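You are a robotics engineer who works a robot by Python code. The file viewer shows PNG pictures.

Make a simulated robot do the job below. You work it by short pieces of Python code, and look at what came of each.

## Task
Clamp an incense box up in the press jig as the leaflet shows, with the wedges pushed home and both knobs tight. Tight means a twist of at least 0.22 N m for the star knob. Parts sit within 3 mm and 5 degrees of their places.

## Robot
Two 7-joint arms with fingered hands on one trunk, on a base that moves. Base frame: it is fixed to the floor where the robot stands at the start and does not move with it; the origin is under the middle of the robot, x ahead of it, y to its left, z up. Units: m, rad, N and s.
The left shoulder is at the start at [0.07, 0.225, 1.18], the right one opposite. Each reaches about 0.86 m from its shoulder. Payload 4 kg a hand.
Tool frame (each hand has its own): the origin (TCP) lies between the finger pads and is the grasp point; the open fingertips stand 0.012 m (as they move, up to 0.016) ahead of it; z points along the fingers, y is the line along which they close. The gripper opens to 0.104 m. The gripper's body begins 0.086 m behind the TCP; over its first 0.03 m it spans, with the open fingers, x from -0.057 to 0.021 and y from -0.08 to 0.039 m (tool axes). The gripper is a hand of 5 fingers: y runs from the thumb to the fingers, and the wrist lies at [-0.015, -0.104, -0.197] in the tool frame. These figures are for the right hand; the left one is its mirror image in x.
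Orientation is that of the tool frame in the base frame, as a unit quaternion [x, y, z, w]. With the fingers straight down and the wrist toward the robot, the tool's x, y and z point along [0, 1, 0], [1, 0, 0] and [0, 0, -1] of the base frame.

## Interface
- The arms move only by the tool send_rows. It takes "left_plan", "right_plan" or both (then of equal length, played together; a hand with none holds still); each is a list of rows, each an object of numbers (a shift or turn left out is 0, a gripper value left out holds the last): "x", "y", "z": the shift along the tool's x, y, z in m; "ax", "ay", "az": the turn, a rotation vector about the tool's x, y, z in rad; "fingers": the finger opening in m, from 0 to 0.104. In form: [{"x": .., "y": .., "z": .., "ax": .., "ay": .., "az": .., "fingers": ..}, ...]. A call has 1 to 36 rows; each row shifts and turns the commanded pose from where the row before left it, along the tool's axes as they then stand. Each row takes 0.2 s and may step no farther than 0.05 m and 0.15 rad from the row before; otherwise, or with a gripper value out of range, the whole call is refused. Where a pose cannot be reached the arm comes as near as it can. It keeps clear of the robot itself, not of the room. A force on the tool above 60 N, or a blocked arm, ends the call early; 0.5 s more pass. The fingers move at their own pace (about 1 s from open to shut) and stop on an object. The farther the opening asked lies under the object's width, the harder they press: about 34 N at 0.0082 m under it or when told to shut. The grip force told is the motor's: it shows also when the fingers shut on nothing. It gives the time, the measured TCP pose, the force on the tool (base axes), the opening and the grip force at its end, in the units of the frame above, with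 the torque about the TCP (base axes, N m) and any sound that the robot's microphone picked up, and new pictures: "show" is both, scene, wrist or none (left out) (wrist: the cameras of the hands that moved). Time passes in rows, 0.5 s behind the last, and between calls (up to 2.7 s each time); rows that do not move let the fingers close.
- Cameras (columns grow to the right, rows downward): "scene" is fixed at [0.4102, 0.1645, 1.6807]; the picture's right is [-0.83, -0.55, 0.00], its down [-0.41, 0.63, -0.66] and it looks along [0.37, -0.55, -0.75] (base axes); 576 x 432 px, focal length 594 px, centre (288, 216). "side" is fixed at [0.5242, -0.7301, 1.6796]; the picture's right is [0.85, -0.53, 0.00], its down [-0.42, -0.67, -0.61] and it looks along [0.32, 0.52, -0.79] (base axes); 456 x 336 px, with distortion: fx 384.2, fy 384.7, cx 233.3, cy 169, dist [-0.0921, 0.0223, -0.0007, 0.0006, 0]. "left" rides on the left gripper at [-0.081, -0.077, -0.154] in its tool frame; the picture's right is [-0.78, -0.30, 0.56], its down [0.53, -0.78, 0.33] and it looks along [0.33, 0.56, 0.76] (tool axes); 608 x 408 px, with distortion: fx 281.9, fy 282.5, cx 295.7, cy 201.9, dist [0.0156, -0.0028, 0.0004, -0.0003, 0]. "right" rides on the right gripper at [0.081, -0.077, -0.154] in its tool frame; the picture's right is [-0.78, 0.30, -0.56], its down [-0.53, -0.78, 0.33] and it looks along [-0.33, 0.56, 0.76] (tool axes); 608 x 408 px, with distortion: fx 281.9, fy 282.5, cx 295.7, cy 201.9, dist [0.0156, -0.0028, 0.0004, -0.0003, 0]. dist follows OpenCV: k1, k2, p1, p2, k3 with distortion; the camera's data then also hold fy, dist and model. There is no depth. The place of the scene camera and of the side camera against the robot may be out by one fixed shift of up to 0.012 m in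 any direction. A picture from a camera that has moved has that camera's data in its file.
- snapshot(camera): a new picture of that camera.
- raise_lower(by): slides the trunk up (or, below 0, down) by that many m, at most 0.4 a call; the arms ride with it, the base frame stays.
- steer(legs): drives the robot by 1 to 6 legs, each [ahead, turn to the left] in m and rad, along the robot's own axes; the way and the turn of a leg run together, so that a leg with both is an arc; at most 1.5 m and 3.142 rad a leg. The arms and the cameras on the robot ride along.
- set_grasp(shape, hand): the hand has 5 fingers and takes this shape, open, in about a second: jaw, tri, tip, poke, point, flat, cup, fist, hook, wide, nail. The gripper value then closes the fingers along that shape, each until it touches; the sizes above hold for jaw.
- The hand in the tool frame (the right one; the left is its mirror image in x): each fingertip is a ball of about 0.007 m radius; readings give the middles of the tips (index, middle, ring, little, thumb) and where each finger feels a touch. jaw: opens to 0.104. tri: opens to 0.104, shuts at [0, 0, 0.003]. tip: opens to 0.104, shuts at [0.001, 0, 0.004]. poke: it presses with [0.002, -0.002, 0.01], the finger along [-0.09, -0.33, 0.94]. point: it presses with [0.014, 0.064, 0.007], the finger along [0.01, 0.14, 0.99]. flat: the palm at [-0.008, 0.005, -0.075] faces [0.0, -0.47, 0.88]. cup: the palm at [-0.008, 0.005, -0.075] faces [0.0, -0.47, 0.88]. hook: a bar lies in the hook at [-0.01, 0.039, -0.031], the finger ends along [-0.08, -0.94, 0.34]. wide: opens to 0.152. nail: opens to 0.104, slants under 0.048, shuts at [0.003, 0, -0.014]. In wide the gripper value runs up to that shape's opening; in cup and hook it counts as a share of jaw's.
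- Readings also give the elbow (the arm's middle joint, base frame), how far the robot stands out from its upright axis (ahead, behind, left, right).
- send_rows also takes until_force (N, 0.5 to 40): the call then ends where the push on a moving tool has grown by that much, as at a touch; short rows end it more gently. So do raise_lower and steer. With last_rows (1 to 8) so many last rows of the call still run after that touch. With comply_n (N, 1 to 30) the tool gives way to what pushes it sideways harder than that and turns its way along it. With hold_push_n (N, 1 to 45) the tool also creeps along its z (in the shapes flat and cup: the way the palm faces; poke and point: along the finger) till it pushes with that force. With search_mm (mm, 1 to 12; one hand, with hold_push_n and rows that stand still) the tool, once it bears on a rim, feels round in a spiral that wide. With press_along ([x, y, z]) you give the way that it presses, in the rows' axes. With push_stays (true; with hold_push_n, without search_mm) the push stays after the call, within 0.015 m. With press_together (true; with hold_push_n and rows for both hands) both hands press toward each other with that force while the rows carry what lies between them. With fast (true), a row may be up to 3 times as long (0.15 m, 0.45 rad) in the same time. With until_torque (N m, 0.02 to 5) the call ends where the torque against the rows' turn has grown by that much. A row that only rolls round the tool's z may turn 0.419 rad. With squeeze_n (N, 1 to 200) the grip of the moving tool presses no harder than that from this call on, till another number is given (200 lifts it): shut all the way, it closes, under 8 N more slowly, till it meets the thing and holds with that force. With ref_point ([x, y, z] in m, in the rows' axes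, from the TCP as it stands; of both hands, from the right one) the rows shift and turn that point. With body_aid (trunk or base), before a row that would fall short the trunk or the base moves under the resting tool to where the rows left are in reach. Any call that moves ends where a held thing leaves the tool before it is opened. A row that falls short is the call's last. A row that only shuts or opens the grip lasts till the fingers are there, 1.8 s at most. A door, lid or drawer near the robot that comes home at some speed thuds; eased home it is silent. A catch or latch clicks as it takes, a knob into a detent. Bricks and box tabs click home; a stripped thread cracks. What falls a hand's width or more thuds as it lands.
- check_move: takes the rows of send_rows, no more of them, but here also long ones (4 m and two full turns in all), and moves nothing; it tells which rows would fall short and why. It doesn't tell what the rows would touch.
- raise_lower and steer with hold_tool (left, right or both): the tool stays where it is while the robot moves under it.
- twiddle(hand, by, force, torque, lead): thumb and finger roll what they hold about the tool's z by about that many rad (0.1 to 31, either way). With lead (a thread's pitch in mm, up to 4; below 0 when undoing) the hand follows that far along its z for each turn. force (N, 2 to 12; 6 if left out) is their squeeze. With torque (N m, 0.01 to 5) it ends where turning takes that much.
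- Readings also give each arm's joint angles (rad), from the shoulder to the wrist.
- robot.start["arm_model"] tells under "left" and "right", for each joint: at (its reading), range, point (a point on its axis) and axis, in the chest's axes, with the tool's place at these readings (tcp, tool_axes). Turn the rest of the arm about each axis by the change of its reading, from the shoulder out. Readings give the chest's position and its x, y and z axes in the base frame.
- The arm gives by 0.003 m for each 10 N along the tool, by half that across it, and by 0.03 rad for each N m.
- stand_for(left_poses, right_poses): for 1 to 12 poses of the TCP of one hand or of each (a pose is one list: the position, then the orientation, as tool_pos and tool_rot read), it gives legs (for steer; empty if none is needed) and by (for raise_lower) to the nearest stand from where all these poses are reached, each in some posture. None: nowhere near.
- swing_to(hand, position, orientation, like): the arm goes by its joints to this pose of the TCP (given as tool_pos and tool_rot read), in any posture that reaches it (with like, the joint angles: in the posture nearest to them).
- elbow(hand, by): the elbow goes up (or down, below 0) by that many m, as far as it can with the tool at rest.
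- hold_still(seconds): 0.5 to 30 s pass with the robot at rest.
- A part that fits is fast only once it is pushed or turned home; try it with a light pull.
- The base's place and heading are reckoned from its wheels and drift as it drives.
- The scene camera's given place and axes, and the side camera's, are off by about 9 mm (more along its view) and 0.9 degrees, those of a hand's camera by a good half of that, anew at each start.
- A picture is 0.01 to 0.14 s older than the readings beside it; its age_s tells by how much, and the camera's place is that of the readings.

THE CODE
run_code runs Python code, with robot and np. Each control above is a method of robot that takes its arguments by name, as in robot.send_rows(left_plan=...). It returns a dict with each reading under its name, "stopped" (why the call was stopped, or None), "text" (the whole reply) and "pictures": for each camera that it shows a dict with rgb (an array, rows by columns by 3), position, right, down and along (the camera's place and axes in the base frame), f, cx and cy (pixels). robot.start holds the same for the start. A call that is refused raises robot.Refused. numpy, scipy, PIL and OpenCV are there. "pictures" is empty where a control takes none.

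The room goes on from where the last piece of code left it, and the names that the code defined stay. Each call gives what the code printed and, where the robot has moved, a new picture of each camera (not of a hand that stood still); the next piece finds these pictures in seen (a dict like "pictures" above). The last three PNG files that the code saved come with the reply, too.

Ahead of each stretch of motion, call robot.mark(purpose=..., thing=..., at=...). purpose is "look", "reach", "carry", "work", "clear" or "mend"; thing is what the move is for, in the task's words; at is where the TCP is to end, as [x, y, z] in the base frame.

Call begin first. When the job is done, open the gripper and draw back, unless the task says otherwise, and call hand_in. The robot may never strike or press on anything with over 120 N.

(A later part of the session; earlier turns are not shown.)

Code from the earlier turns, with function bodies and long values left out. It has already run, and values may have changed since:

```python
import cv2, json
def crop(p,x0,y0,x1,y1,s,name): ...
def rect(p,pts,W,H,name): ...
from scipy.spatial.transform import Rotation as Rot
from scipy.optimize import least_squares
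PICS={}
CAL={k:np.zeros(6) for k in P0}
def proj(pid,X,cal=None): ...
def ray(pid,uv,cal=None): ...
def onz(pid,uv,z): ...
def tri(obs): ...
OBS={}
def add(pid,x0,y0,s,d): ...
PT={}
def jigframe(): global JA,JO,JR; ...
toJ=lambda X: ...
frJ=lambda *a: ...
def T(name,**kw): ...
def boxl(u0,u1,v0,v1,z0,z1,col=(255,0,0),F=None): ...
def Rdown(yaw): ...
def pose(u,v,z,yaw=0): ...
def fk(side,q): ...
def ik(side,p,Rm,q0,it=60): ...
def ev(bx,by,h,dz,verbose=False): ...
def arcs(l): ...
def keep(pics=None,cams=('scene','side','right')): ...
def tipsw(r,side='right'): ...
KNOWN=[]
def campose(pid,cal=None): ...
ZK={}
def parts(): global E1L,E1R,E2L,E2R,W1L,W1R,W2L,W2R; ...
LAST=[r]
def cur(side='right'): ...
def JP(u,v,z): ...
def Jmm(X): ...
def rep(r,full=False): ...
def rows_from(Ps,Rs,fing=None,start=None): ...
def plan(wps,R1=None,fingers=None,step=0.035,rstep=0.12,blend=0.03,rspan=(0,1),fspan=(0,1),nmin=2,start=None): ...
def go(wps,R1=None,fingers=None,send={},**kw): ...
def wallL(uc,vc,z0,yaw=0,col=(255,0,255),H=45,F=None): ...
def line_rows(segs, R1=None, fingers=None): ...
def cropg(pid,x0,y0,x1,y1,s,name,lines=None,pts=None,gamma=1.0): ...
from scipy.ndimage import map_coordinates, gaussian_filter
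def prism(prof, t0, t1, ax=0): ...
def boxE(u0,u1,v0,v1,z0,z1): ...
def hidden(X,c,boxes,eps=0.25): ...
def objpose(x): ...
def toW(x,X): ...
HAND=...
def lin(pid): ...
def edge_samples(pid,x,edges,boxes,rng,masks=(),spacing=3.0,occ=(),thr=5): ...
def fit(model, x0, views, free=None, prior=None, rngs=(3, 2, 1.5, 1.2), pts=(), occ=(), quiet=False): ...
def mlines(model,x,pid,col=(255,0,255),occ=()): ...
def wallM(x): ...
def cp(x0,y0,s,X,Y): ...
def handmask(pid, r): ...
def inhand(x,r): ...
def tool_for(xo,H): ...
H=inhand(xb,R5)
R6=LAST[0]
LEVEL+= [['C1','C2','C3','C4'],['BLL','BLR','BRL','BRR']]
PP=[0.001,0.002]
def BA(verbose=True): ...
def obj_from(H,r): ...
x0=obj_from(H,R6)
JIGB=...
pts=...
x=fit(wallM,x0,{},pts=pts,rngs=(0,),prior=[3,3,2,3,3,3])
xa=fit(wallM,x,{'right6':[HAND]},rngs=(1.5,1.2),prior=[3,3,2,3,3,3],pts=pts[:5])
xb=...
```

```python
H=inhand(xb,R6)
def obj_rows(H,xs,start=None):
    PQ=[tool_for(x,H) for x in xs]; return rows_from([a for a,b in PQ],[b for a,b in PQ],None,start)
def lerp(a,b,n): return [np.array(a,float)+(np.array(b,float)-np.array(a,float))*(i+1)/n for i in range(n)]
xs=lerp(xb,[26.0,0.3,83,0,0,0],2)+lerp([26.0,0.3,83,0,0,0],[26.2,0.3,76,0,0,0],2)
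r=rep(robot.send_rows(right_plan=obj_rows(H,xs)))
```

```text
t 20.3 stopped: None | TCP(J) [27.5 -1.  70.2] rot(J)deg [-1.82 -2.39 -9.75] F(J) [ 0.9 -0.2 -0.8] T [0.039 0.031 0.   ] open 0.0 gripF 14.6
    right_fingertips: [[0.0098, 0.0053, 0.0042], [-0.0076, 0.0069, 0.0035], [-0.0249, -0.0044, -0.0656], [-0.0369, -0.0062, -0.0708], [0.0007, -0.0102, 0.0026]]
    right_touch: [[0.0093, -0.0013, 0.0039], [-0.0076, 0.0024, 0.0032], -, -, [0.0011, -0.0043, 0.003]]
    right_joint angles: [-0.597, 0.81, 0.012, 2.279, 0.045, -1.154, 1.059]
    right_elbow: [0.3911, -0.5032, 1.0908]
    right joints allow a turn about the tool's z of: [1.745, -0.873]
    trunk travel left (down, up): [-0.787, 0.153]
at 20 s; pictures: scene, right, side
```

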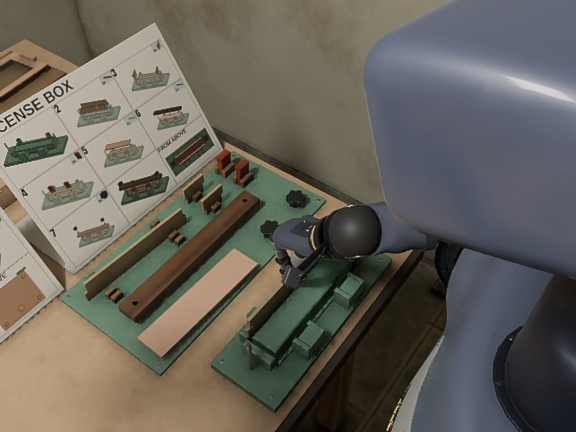

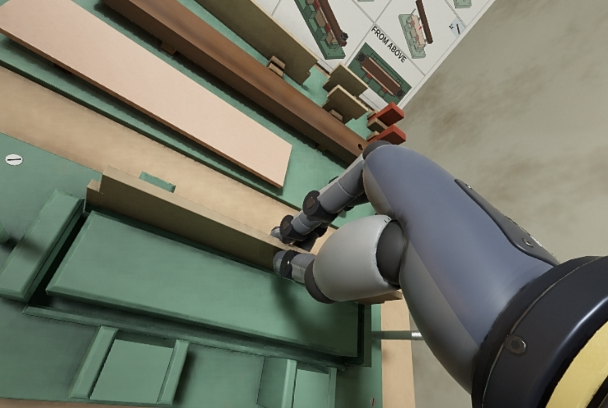

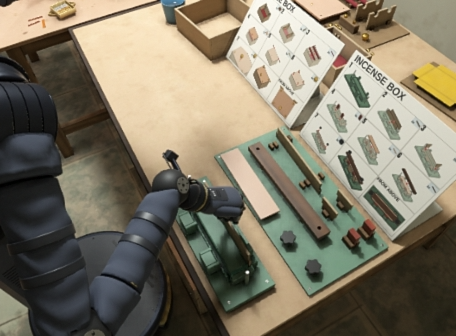

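```python
n=keep(); R7=LAST[0]
def gray(pid):
    p=PICS[pid][1]
    if '_g' not in p: p['_g']=p['rgb'].astype(np.float32).mean(2)
    return p['_g']
def onz_many(pid,UV,z):
    c,p=PICS[pid]; t,R=campose(pid)
    K=np.array([[p['f'],0,p['cx']],[0,p.get('fy',p['f']),p['cy']],[0,0,1]])
    nn=cv2.undistortPoints(np.array(UV,float).reshape(-1,1,2),K,np.array(p.get('dist',np.zeros(5)),float))[:,0]
    d=np.c_[nn,np.ones(len(nn))]@R.T; return t+d*((z-t[2])/d[:,2])[:,None]
def track(pid,ref,X,w=5,rng=7,up=4):
    q=proj(pid,X)[0]; Hh,Ww=gray(pid).shape
    if not(w<q[0]<Ww-w and w<q[1]<Hh-w): return None
    o=np.arange(-w*up,w*up+1)/up; G=np.stack(np.meshgrid(o,o),2).reshape(-1,2)+q
    qr=proj(ref,onz_many(pid,G,X[2]))-0.5
    if qr.min()<0 or qr[:,0].max()>gray(ref).shape[1] or qr[:,1].max()>gray(ref).shape[0]: return None
    tm=map_coordinates(gray(ref),[qr[:,1],qr[:,0]],order=3,mode='nearest').reshape(len(o),-1)
    o2=np.arange(-(w+rng)*up,(w+rng)*up+1)/up; G=np.stack(np.meshgrid(o2,o2),2).reshape(-1,2)+q-0.5
    im=map_coordinates(gray(pid),[G[:,1],G[:,0]],order=3,mode='nearest').reshape(len(o2),-1)
    m=cv2.matchTemplate(np.float32(im),np.float32(tm),cv2.TM_CCOEFF_NORMED); _,mx,_,loc=cv2.minMaxLoc(m)
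    return q+np.array(loc)/up-rng,mx
def register(pid,obs,pp=(0.0015,0.003)):
    CAL[pid]=np.zeros(6); X=np.array([o[0] for o in obs]); U=np.array([o[1] for o in obs])
    def f(e):
        c=dict(CAL); c[pid]=e; return np.r_[((proj(pid,X,c)-U)/0.35).ravel(),e[:3]/pp[0],e[3:]/pp[1]]
    s=least_squares(f,np.zeros(6),x_scale=0.001,loss='soft_l1',f_scale=1.5); CAL[pid]=s.x
    t0=campose(pid,{k:v for k,v in CAL.items() if k!=pid})[0]
    print('reg',pid,'shift(J,mm)',np.round((campose(pid)[0]-t0)@JR*1000,1),'rot mrad',np.round(s.x[3:]*1000,1),'res',np.round(np.linalg.norm(proj(pid,X)-U,axis=1),1))
def autoreg(pid,ref,names,thr=0.85,extra=()):
    CAL.pop(pid,None); obs=list(extra); used=[]
    for k in names:
        t=track(pid,ref,PT[k])
        if t and t[1]>thr: obs.append((PT[k],t[0])); used.append((k,round(t[1],2)))
    print(used); register(pid,obs)
autoreg('right7','right6',['J1','C1','C2','BLL','BLR','PFL','J4','C4','BRL','BRR','HR'])
def camrel(x,pid):
    t,R=objpose(x); tc,Rc=campose(pid); return Rc.T@(t-tc),Rc.T@R
def fromcam(Hc,pid):
    tc,Rc=campose(pid); return np.r_[Jmm(tc+Rc@Hc[0]),np.degrees(Rot.from_matrix(JR.T@Rc@Hc[1]).as_rotvec())]
x0=fromcam(camrel(xb,'right6'),'right7'); print(x0)
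x7=fit(wallM,x0,{'right7':[HAND],'scene7':[handmask('scene7',R7)],'side7':[handmask('side7',R7)]},rngs=(2.5,1.5,1.2),occ=JIGB,prior=[1,1,1,2,2,2])
cropg('right7',0,140,430,408,3.8,'a.png',lines=mlines(wallM,x7,'right7'),pts=list(PT.values()),gamma=0.7)
cropg('scene7',230,265,320,375,12,'b.png',lines=mlines(wallM,x7,'scene7'),gamma=0.7)
```

```text
kept ['scene7', 'side7', 'right7']
[('J1', 0.94), ('C1', 0.96), ('C2', 0.98), ('BLL', 0.99), ('BLR', 0.98), ('C4', 0.96), ('BRL', 0.99), ('HR', 0.95)]
reg right7 shift(J,mm) [ 0.2 -1.7  0.5] rot mrad [ 1.7 -2.7 -1. ] res [0.1 0.1 0.3 0.2 0.2 0.3 0.1 0.1]
[26.2083  0.4618 73.8491  0.2082 -0.2746  0.0278]
fit [26.07 -0.16 73.77  0.84  3.42 -0.53] 
   sd [0.3  0.24 0.69 0.35 0.16 0.17] {'right7': 159, 'scene7': 44, 'side7': 17} med res px 0.12
at 20 s; pictures: a.png, b.png
```

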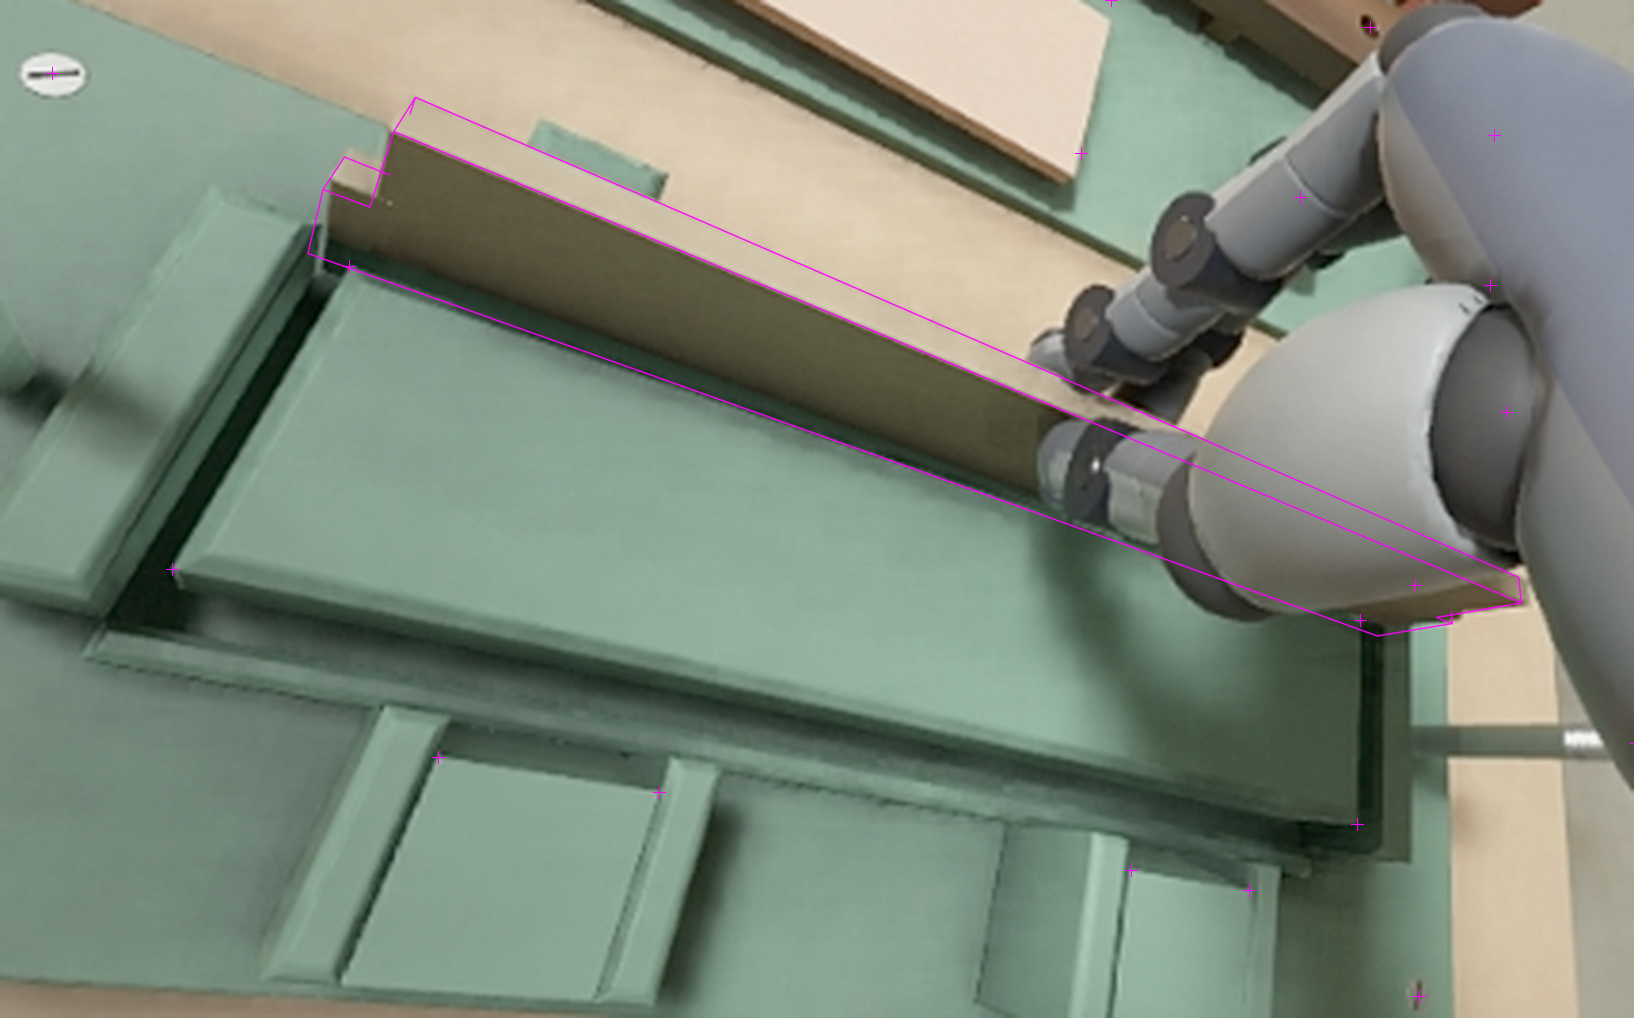

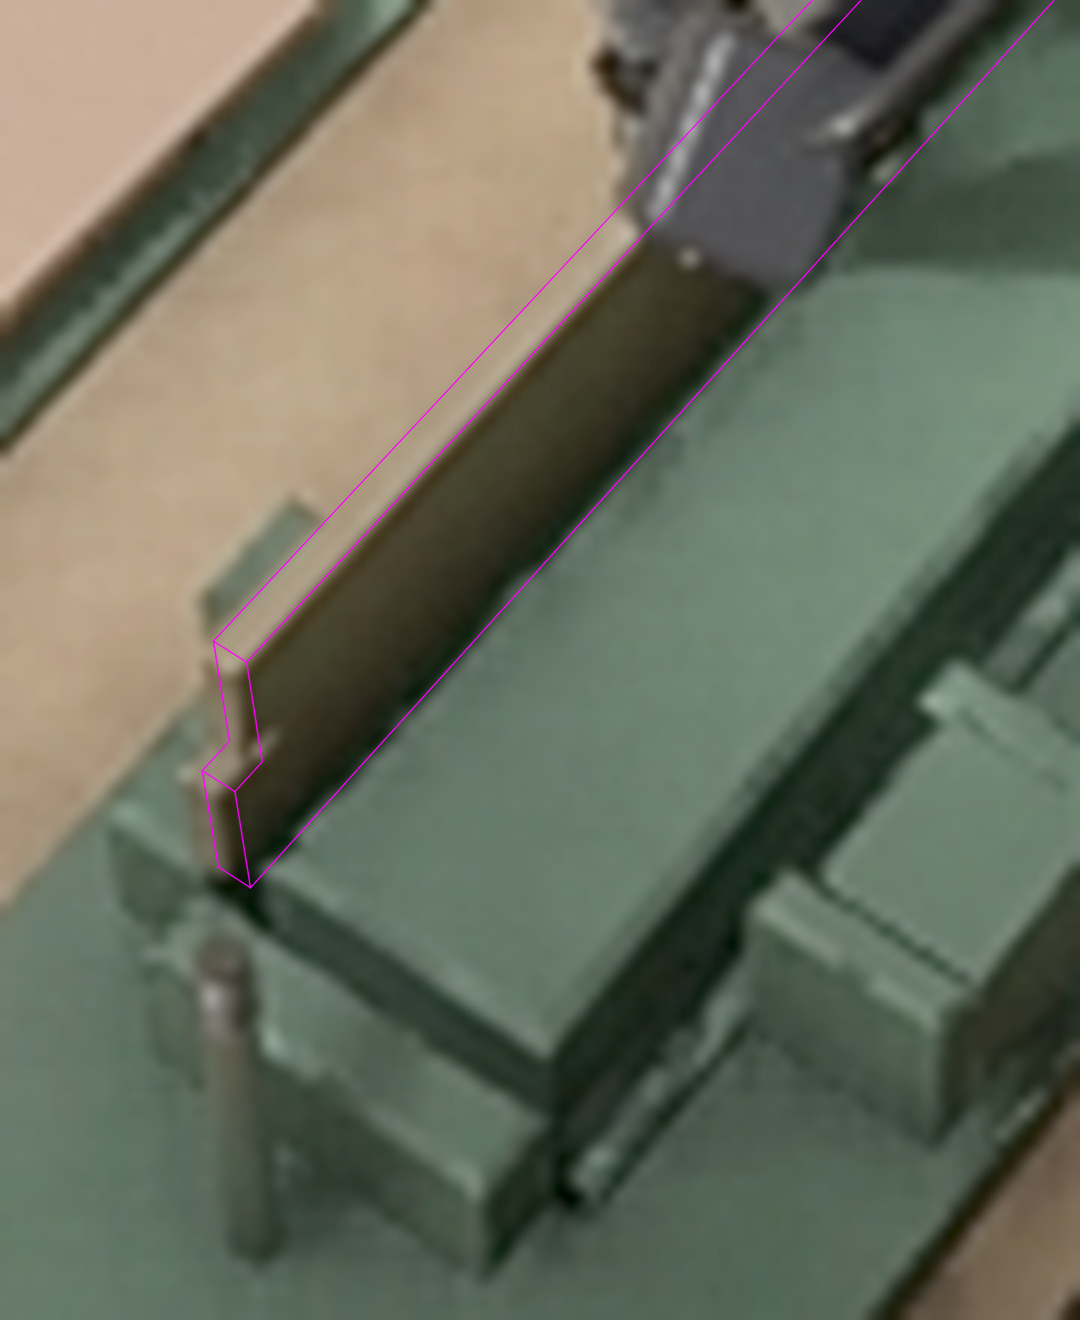

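```python
c=lambda X,Y:cp(0,140,3.8,X,Y)
pts=[('right7',[-2.8,113.3,0],c(392,130)),('right7',[-2.8,119,-23],c(332,180)),('right7',[-2.8,119,-46],c(327,236)),('right7',[-2.8,-113.3,0],c(1525,604))]
x=fit(wallM,x0,{},pts=pts,rngs=(0,),prior=[1,1,1,2,2,2])
x7=fit(wallM,x,{'right7':[HAND],'scene7':[handmask('scene7',R7)],'side7':[handmask('side7',R7)]},rngs=(1.2,1.0),occ=JIGB,prior=[1,1,1,2,2,2],pts=pts)
cropg('right7',60,150,420,320,4.5,'a.png',lines=mlines(wallM,x7,'right7'),gamma=0.7)
```

```text
fit [26.61  0.42 73.02 -0.41 -0.45 -1.08] 
   sd [0.26 0.22 0.48 0.27 0.42 0.16] {} med res px 0.13
fit [26.56  0.6  72.99 -0.45 -0.31 -1.08] 
   sd [0.17 0.15 0.35 0.2  0.15 0.1 ] {'right7': 180, 'scene7': 27, 'side7': 20} med res px 0.06
at 20 s; pictures: a.png
```

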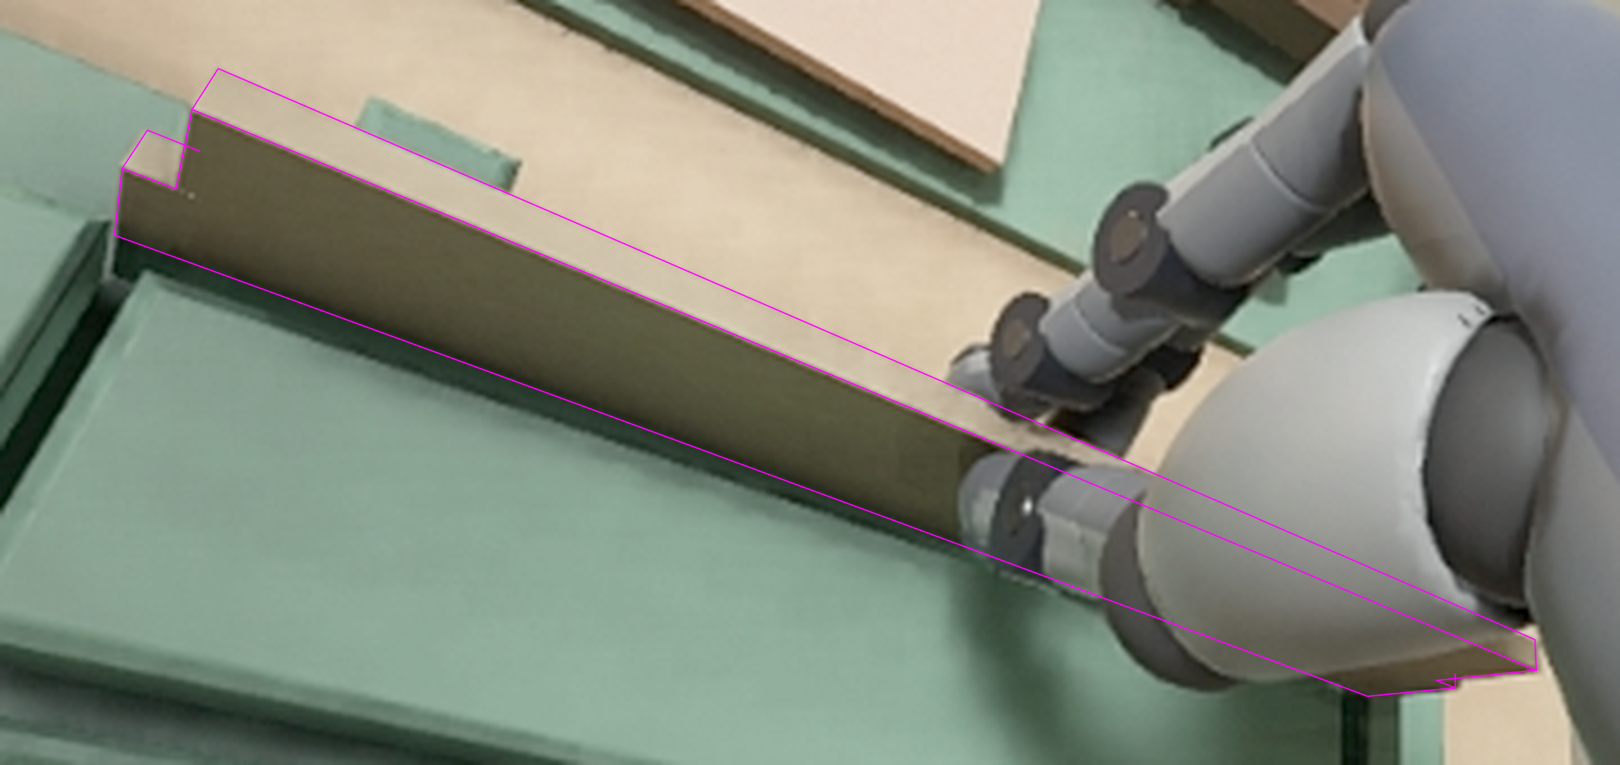

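```python
H=inhand(x7,R7)
xs=lerp(x7,[26.3,0.3,72,0,0,0.3],2)+lerp([26.3,0.3,72,0,0,0.3],[26.3,0.3,48,0,0,0.3],10)+lerp([26.3,0.3,48,0,0,0.3],[26.3,0.3,41,0,0,0.3],7)
r=rep(robot.send_rows(right_plan=obj_rows(H,xs),until_force=4))
print(obj_from(H,r))
```

```text
t 22.8 stopped: stopped in row 10 (right hand): the force on the tool changed by as much as was asked; the commanded pose now lies on the row's line, as far along as the tool got | TCP(J) [27.3  0.2 55.7] rot(J)deg [-1.58 -2.3  -8.44] F(J) [-0.7  1.5  0.5] T [-0.022  0.059  0.06 ] open 0.0 gripF 15.3
    right_fingertips: [[0.0103, 0.0045, 0.0046], [-0.0089, 0.0068, 0.004], [-0.0249, -0.0044, -0.0656], [-0.0369, -0.0062, -0.0708], [0.0007, -0.0102, 0.0026]]
    right_touch: [[0.0094, -0.0004, 0.0042], [-0.0106, 0.002, 0.0033], -, -, [0.0012, -0.0053, 0.0031]]
    right_joint angles: [-0.593, 0.799, -0.009, 2.239, 0.037, -1.101, 1.044]
    right_elbow: [0.3915, -0.5041, 1.0894]
    right joints allow a turn about the tool's z of: [1.745, -1.92]
    trunk travel left (down, up): [-0.788, 0.152]
    stopped in row 10 (right hand): the force on the tool changed by as much as was asked; the commanded pose now lies on the row's line, as far along as the tool got
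[26.2883  1.7623 58.4979 -0.2267 -0.2287  0.226 ]
at 23 s; pictures: scene, right, side
```

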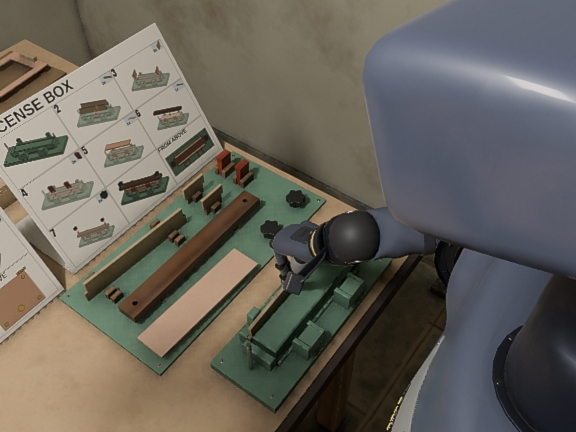

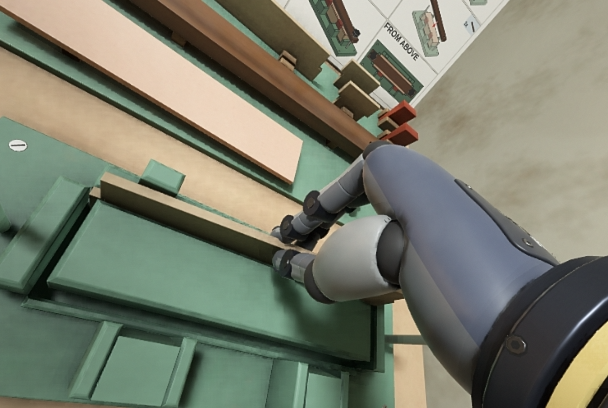

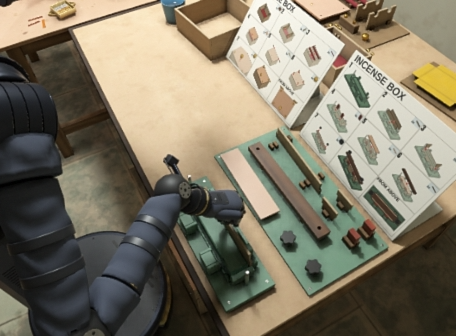

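```python
n=keep(); R8=LAST[0]
JF=['J1','C1','C2','BLL','BLR','PFL','J4','C4','BRL','BRR','HR']
autoreg('right8','right6',[k for k in JF if k!='C1'])
x0=fromcam(camrel(x7,'right7'),'right8'); print(x0)
x8=fit(wallM,x0,{'right8':[HAND],'scene8':[handmask('scene8',R8)],'side8':[handmask('side8',R8)]},rngs=(2,1.2,1.0),occ=JIGB,prior=[1,1,1,2,2,2])
cropg('right8',40,140,420,340,4.3,'a.png',lines=mlines(wallM,x8,'right8',occ=JIGB),gamma=0.7)
cropg('right8',60,160,160,240,12,'b.png',gamma=0.7)
cropg('side8',200,205,270,295,12,'c.png',lines=mlines(wallM,x8,'side8',occ=JIGB),gamma=0.7)
```

```text
kept ['scene8', 'side8', 'right8']
[('J1', 0.95), ('C2', 0.97), ('BLL', 0.98), ('BLR', 0.99), ('C4', 0.94), ('BRL', 0.99), ('BRR', 0.91)]
reg right8 shift(J,mm) [-0.1 -0.2  1.6] rot mrad [-0.2 -0.5 -0.1] res [0.  0.  0.  0.1 0.3 0.1 0.6]
[26.7245  1.2935 58.6808 -0.2442 -0.0286  0.1278]
fit [25.53  1.48 58.61  0.49  0.45 -0.57] 
   sd [0.38 0.25 0.82 0.42 0.5  0.21] {'right8': 57, 'scene8': 13, 'side8': 6} med res px 0.27
at 23 s; pictures: a.png, b.png, c.png
```

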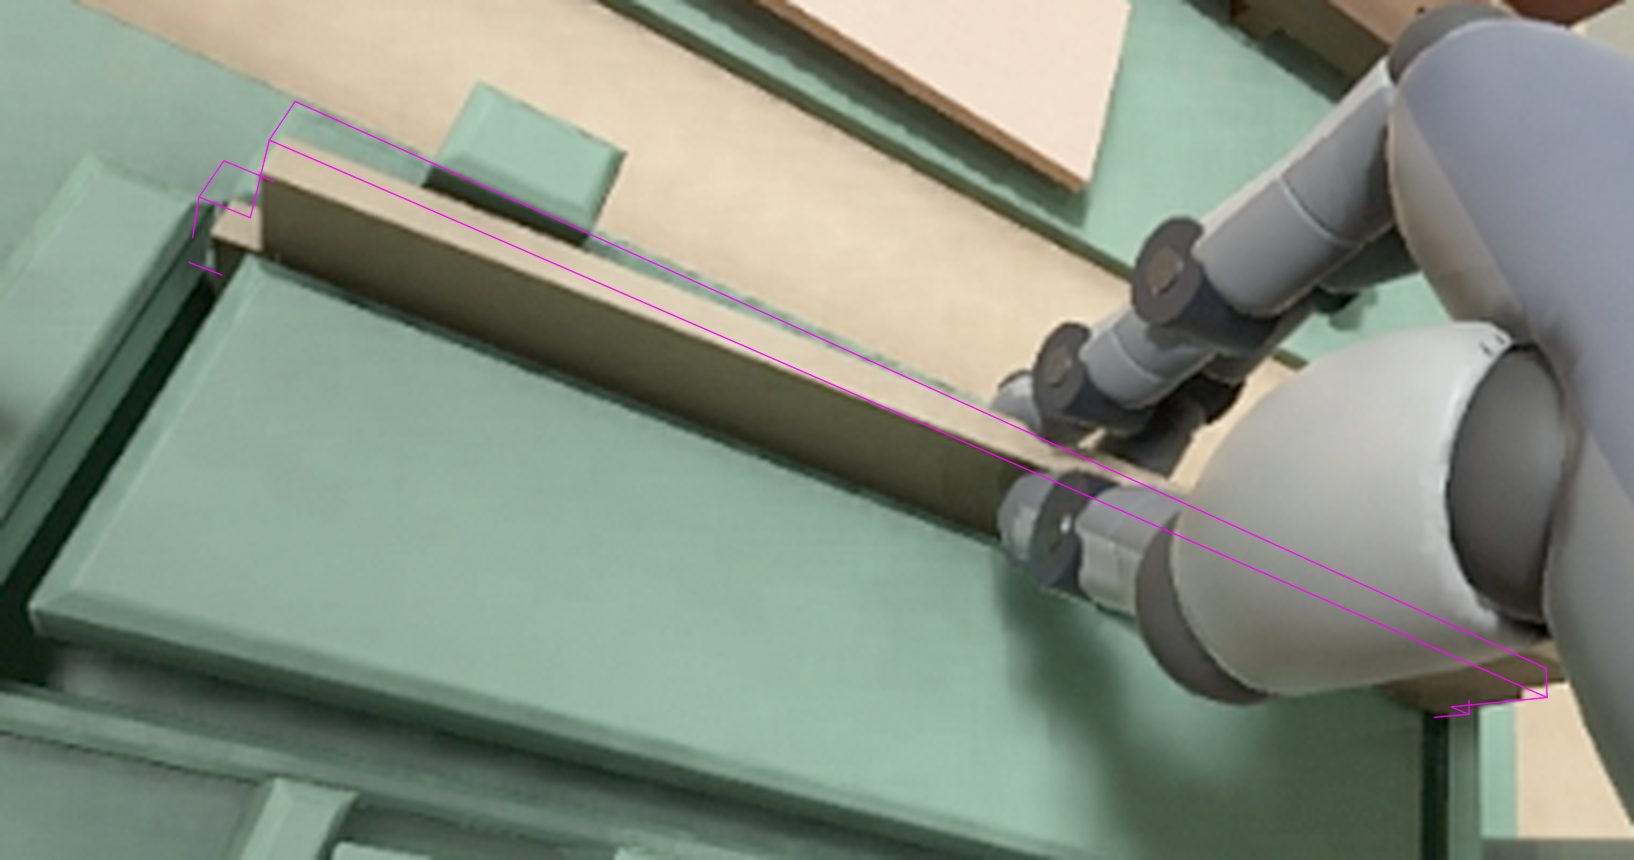

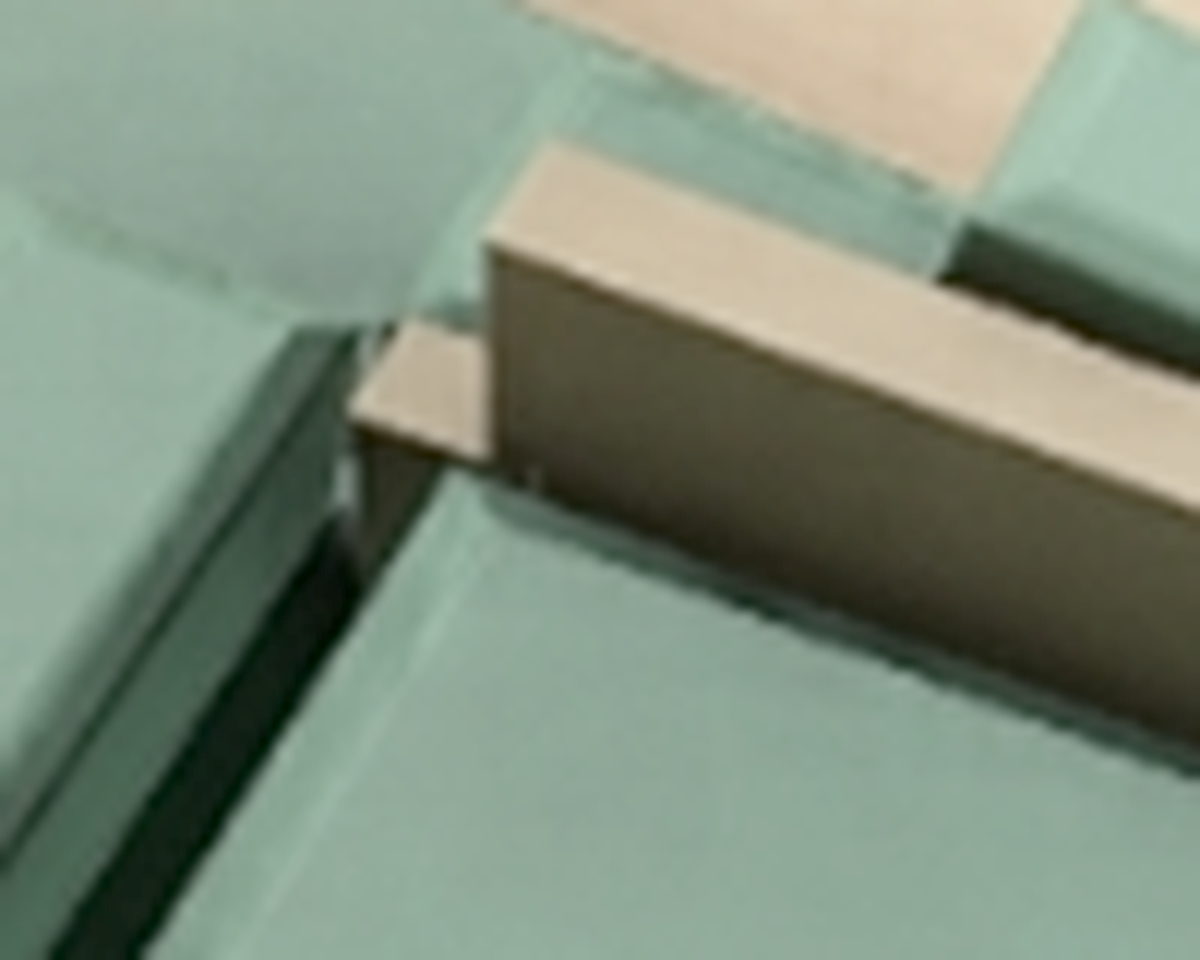

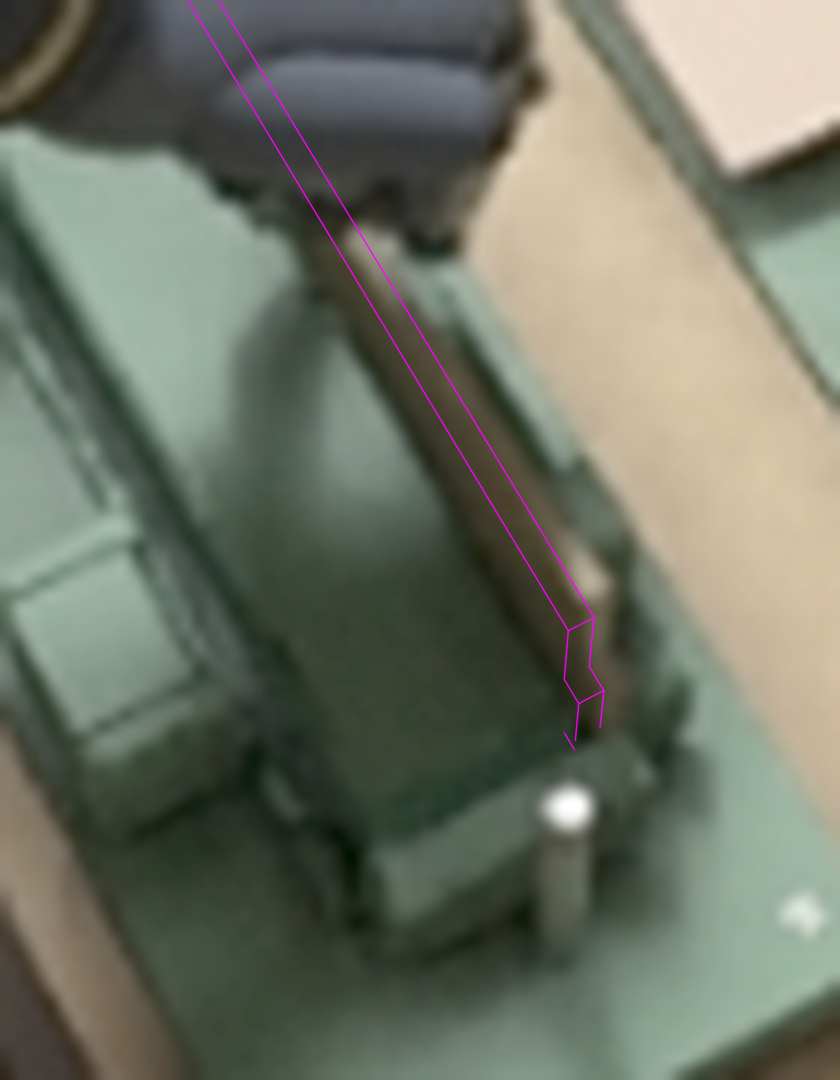

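```python
c=lambda X,Y:cp(60,160,12,X,Y)
pts=[('right8',[2.8,113.3,0],c(553,143)),('right8',[-2.8,113.3,0],c(485,241)),('right8',[-2.8,119,-23],c(351,412)),('right8',[2.8,119,-23],c(410,320)),('right8',[-2.8,113.3,-23],c(488,459)),('side8',[0,-113.3,0],cp(200,205,12,597,585))]
x=fit(wallM,x0,{},pts=pts,rngs=(0,),prior=[1,3,1,10,2,2])
x8=fit(wallM,x,{'right8':[HAND],'scene8':[handmask('scene8',R8)],'side8':[handmask('side8',R8)]},rngs=(1.5,1.2,1.0),occ=JIGB,prior=[1,1,1,2,2,2],pts=pts)
for s in(1,-1): print(Jmm(toW(x8,[0,s*119,-46])))
cropg('right8',40,140,420,340,4.3,'a.png',lines=mlines(wallM,x8,'right8',occ=JIGB),gamma=0.7)
cropg('right8',340,270,420,340,14,'b.png',gamma=0.6)
cropg('side8',200,205,270,295,12,'c.png',lines=mlines(wallM,x8,'side8',occ=JIGB),gamma=0.7)
```

```text
fit [27.51  2.26 58.78 -4.88  0.8   0.21] 
   sd [0.5  0.25 0.9  0.34 0.54 0.27] {} med res px 0.15
fit [27.58  2.42 57.93 -4.92  1.17 -0.04] 
   sd [0.34 0.19 0.77 0.26 0.31 0.13] {'right8': 132, 'scene8': 29, 'side8': 19} med res px 0.09
[[ 26.6142 117.0377   1.9088]]
[[  26.6601 -120.0867   22.3056]]
at 23 s; pictures: a.png, b.png, c.png
```

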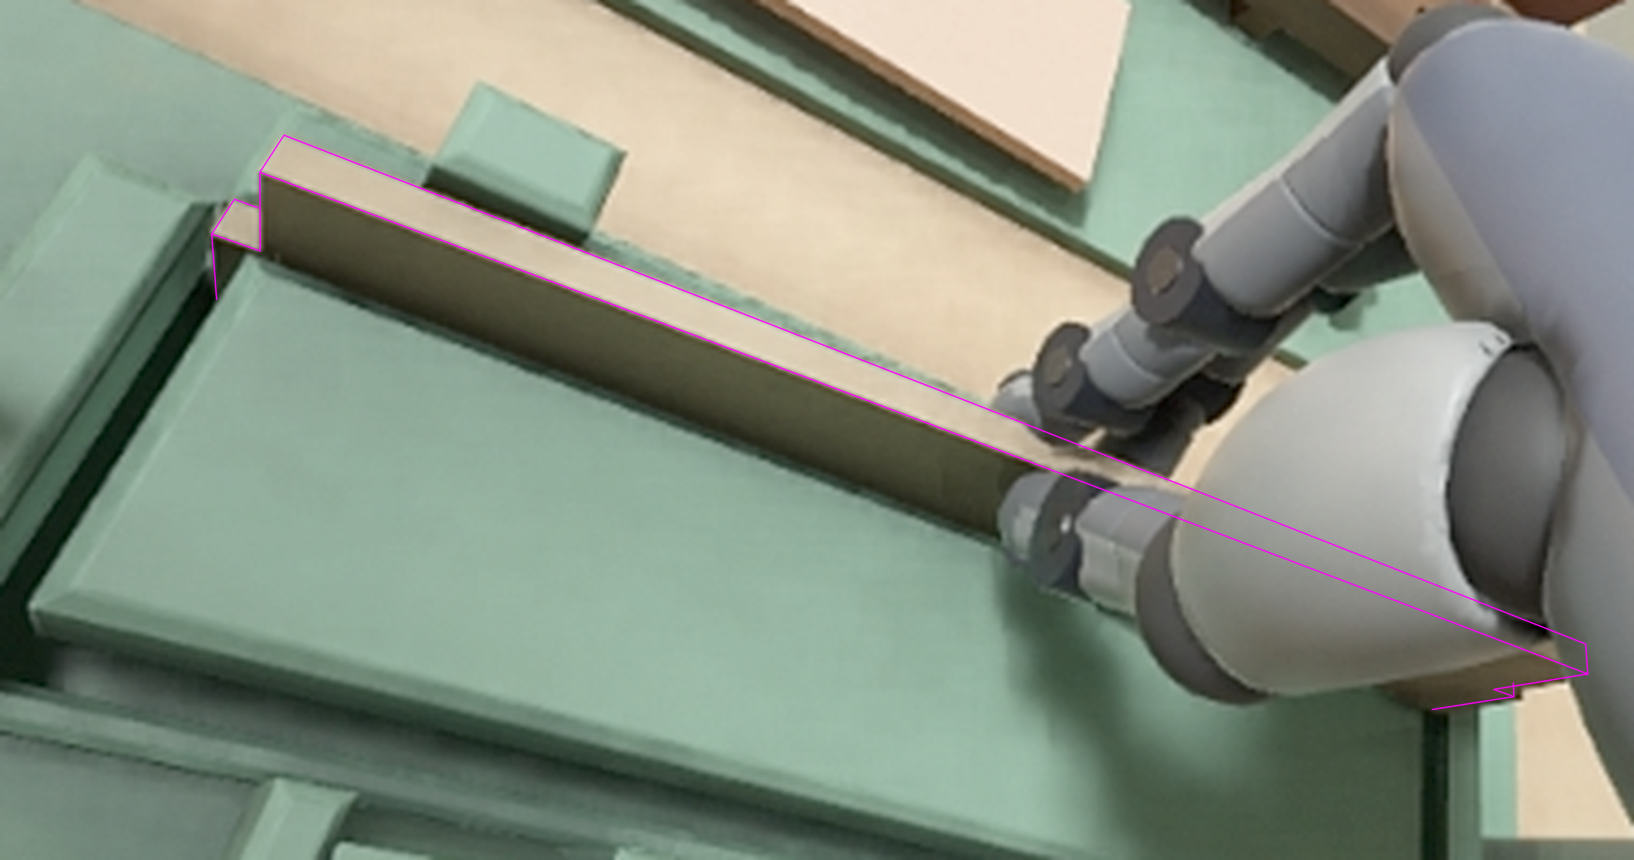

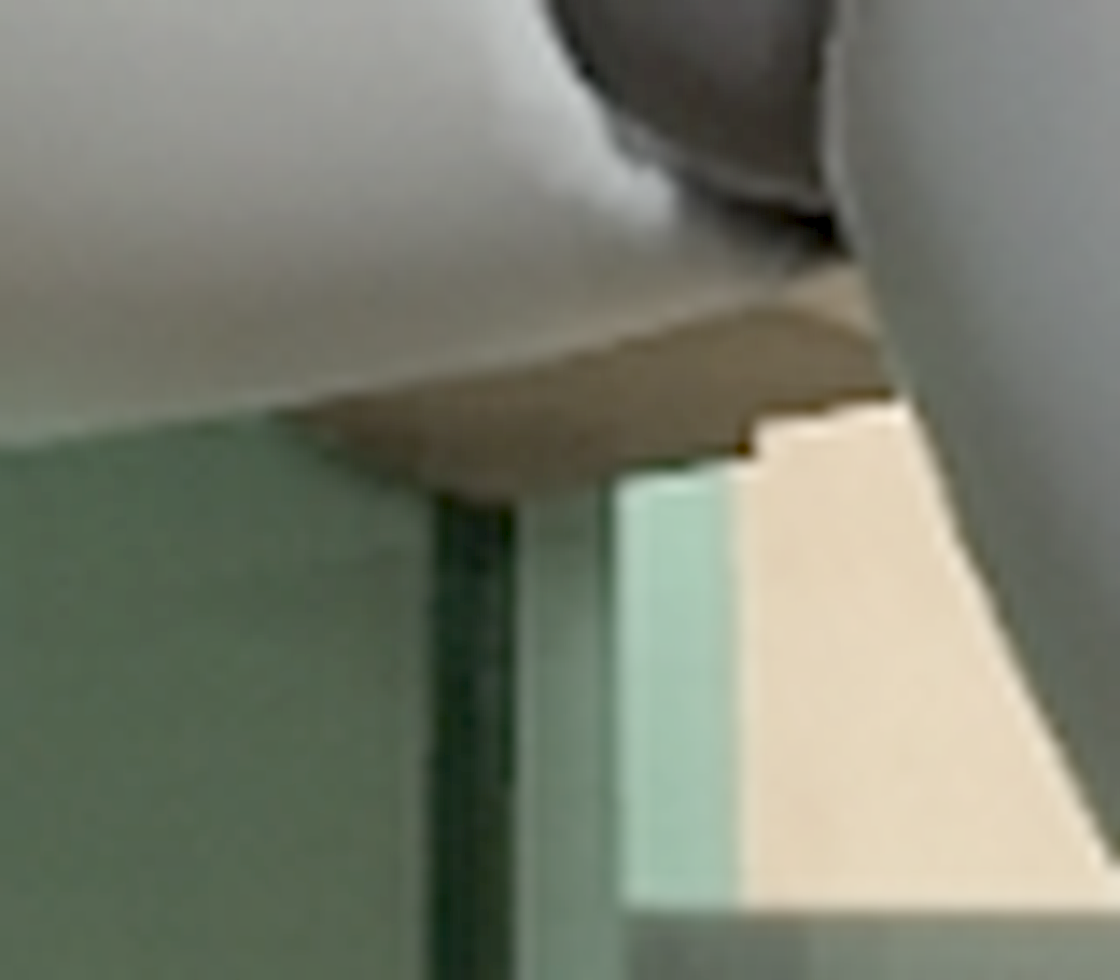

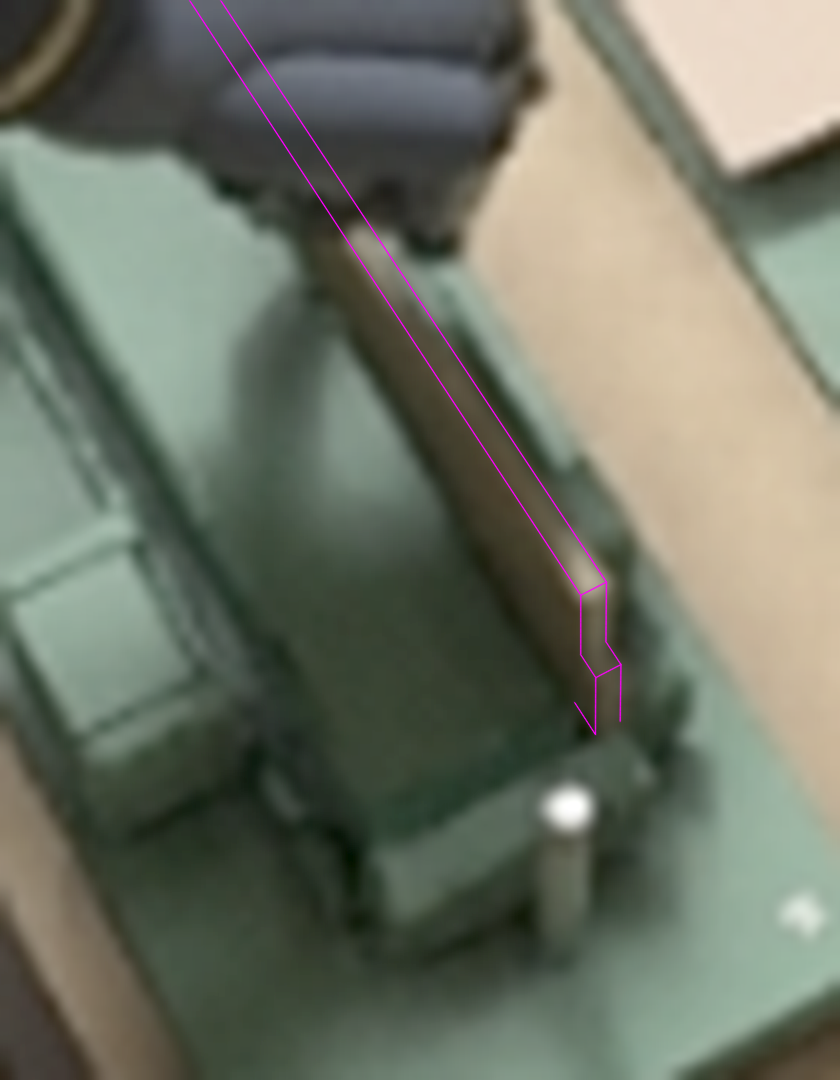

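```python
def jrows(ds,fingers=None,rot=None):
    # ds: list of shifts (mm) in jig axes ; rot: list of rotvecs (deg) in jig axes
    p,R=cur(); Ps=[];Rs=[]
    for i,d in enumerate(ds):
        p=p+JR@np.array(d,float)/1000
        if rot is not None and i<len(rot): R=Rot.from_rotvec(JR@np.radians(rot[i]))*R
        Ps.append(p);Rs.append(R)
    return rows_from(Ps,Rs,[fingers]*len(Ps))
ds=[[-0.4,0.5,-1],[-0.3,0.2,-1.5],[0,-0.2,-1.5],[0,-0.3,-1.5],[0,-0.4,-1.5],[0,-0.4,-1.5],[0,-0.4,-1.5],[0,-0.4,-1.5],[0,-0.3,-1]]+[[0,0,-1]]*6
r=rep(robot.send_rows(right_plan=jrows(ds,rot=[[0.4,0,0]]*5),until_force=7))
```

```text
t 24.4 stopped: stopped in row 6 (right hand): the force on the tool changed by as much as was asked; the commanded pose now lies on the row's line, as far along as the tool got | TCP(J) [26.7  0.9 54.6] rot(J)deg [-0.12 -2.27 -8.28] F(J) [ 0.5 -0.3  0.7] T [-0.03  -0.011  0.09 ] open 0.0 gripF 14.6
    right_fingertips: [[0.0103, 0.0045, 0.0046], [-0.0089, 0.0068, 0.004], [-0.0249, -0.0044, -0.0656], [-0.0369, -0.0062, -0.0708], [0.0007, -0.0102, 0.0026]]
    right_touch: [[0.0094, 0.0001, 0.0042], [-0.0101, 0.002, 0.0029], -, -, [0.0028, -0.0048, 0.0036]]
    right_joint angles: [-0.611, 0.798, 0.007, 2.232, 0.049, -1.066, 1.049]
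    right_elbow: [0.3867, -0.5031, 1.091]
    right joints allow a turn about the tool's z of: [1.745, -1.745]
    trunk travel left (down, up): [-0.788, 0.152]
    stopped in row 6 (right hand): the force on the tool changed by as much as was asked; the commanded pose now lies on the row's line, as far along as the tool got
at 24 s; pictures: scene, side
```

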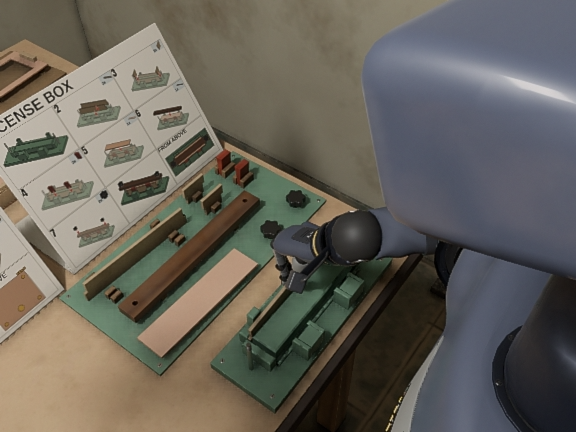

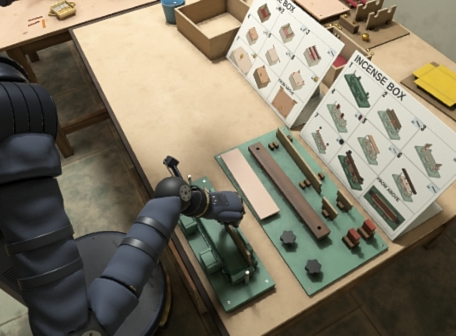

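```python
def snap(cams=('right','scene','side')):
    pics={}
    for c_ in cams: pics.update(robot.snapshot(camera=c_)['pictures'])
    return keep(pics)
n=snap(); R9=LAST[0]
autoreg('right9','right6',[k for k in JF if k!='C1'])
x9=fit(wallM,x8+[0,0,-1,-0.3,0,0],{'right9':[HAND],'scene9':[handmask('scene9',R9)],'side9':[handmask('side9',R9)]},rngs=(2.5,1.5,1.2,1.0),occ=JIGB,prior=[1,1,1,2,2,2])
for s in(1,-1): print(Jmm(toW(x9,[[0,s*119,-46],[0,s*119,-23]])))
cropg('right9',40,140,420,340,4.3,'a.png',lines=mlines(wallM,x9,'right9',occ=JIGB),gamma=0.7)
cropg('right9',60,160,160,240,12,'b.png',gamma=0.7)
L=boxl(-23.3,23.3,-113.7,114.4,0,24.9,(255,0,0))+boxl(-29,29,120.3,134,0,21,(0,0,255))+boxl(-29,29,-134,-119.7,0,21,(0,0,255))+boxl(29.5,45,-119,119,0,21,(255,255,0))
cropg('right1',20,270,230,408,7.5,'c.png',lines=L,gamma=0.7)
```

```text
kept ['scene9', 'side9', 'right9']
[('J1', 0.95), ('C2', 0.97), ('BLL', 0.98), ('BLR', 0.98), ('C4', 0.95), ('BRL', 0.98), ('BRR', 0.89)]
reg right9 shift(J,mm) [-0.8 -1.5  0.7] rot mrad [-0.4  0.7 -1.6] res [0.3 0.4 0.4 0.3 0.5 0.4 0.4]
fit [26.16  3.15 56.98 -5.86  0.33 -0.22] 
   sd [0.22 0.26 0.53 0.25 0.39 0.11] {'right9': 133, 'scene9': 31, 'side9': 22} med res px 0.08
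[[ 26.3048 116.8295  -0.9224]
 [ 26.4399 119.1767  21.9571]]
[[  25.4697 -119.9259   23.3709]
 [  25.6048 -117.5787   46.2504]]
at 24 s; pictures: a.png, b.png, c.png
```

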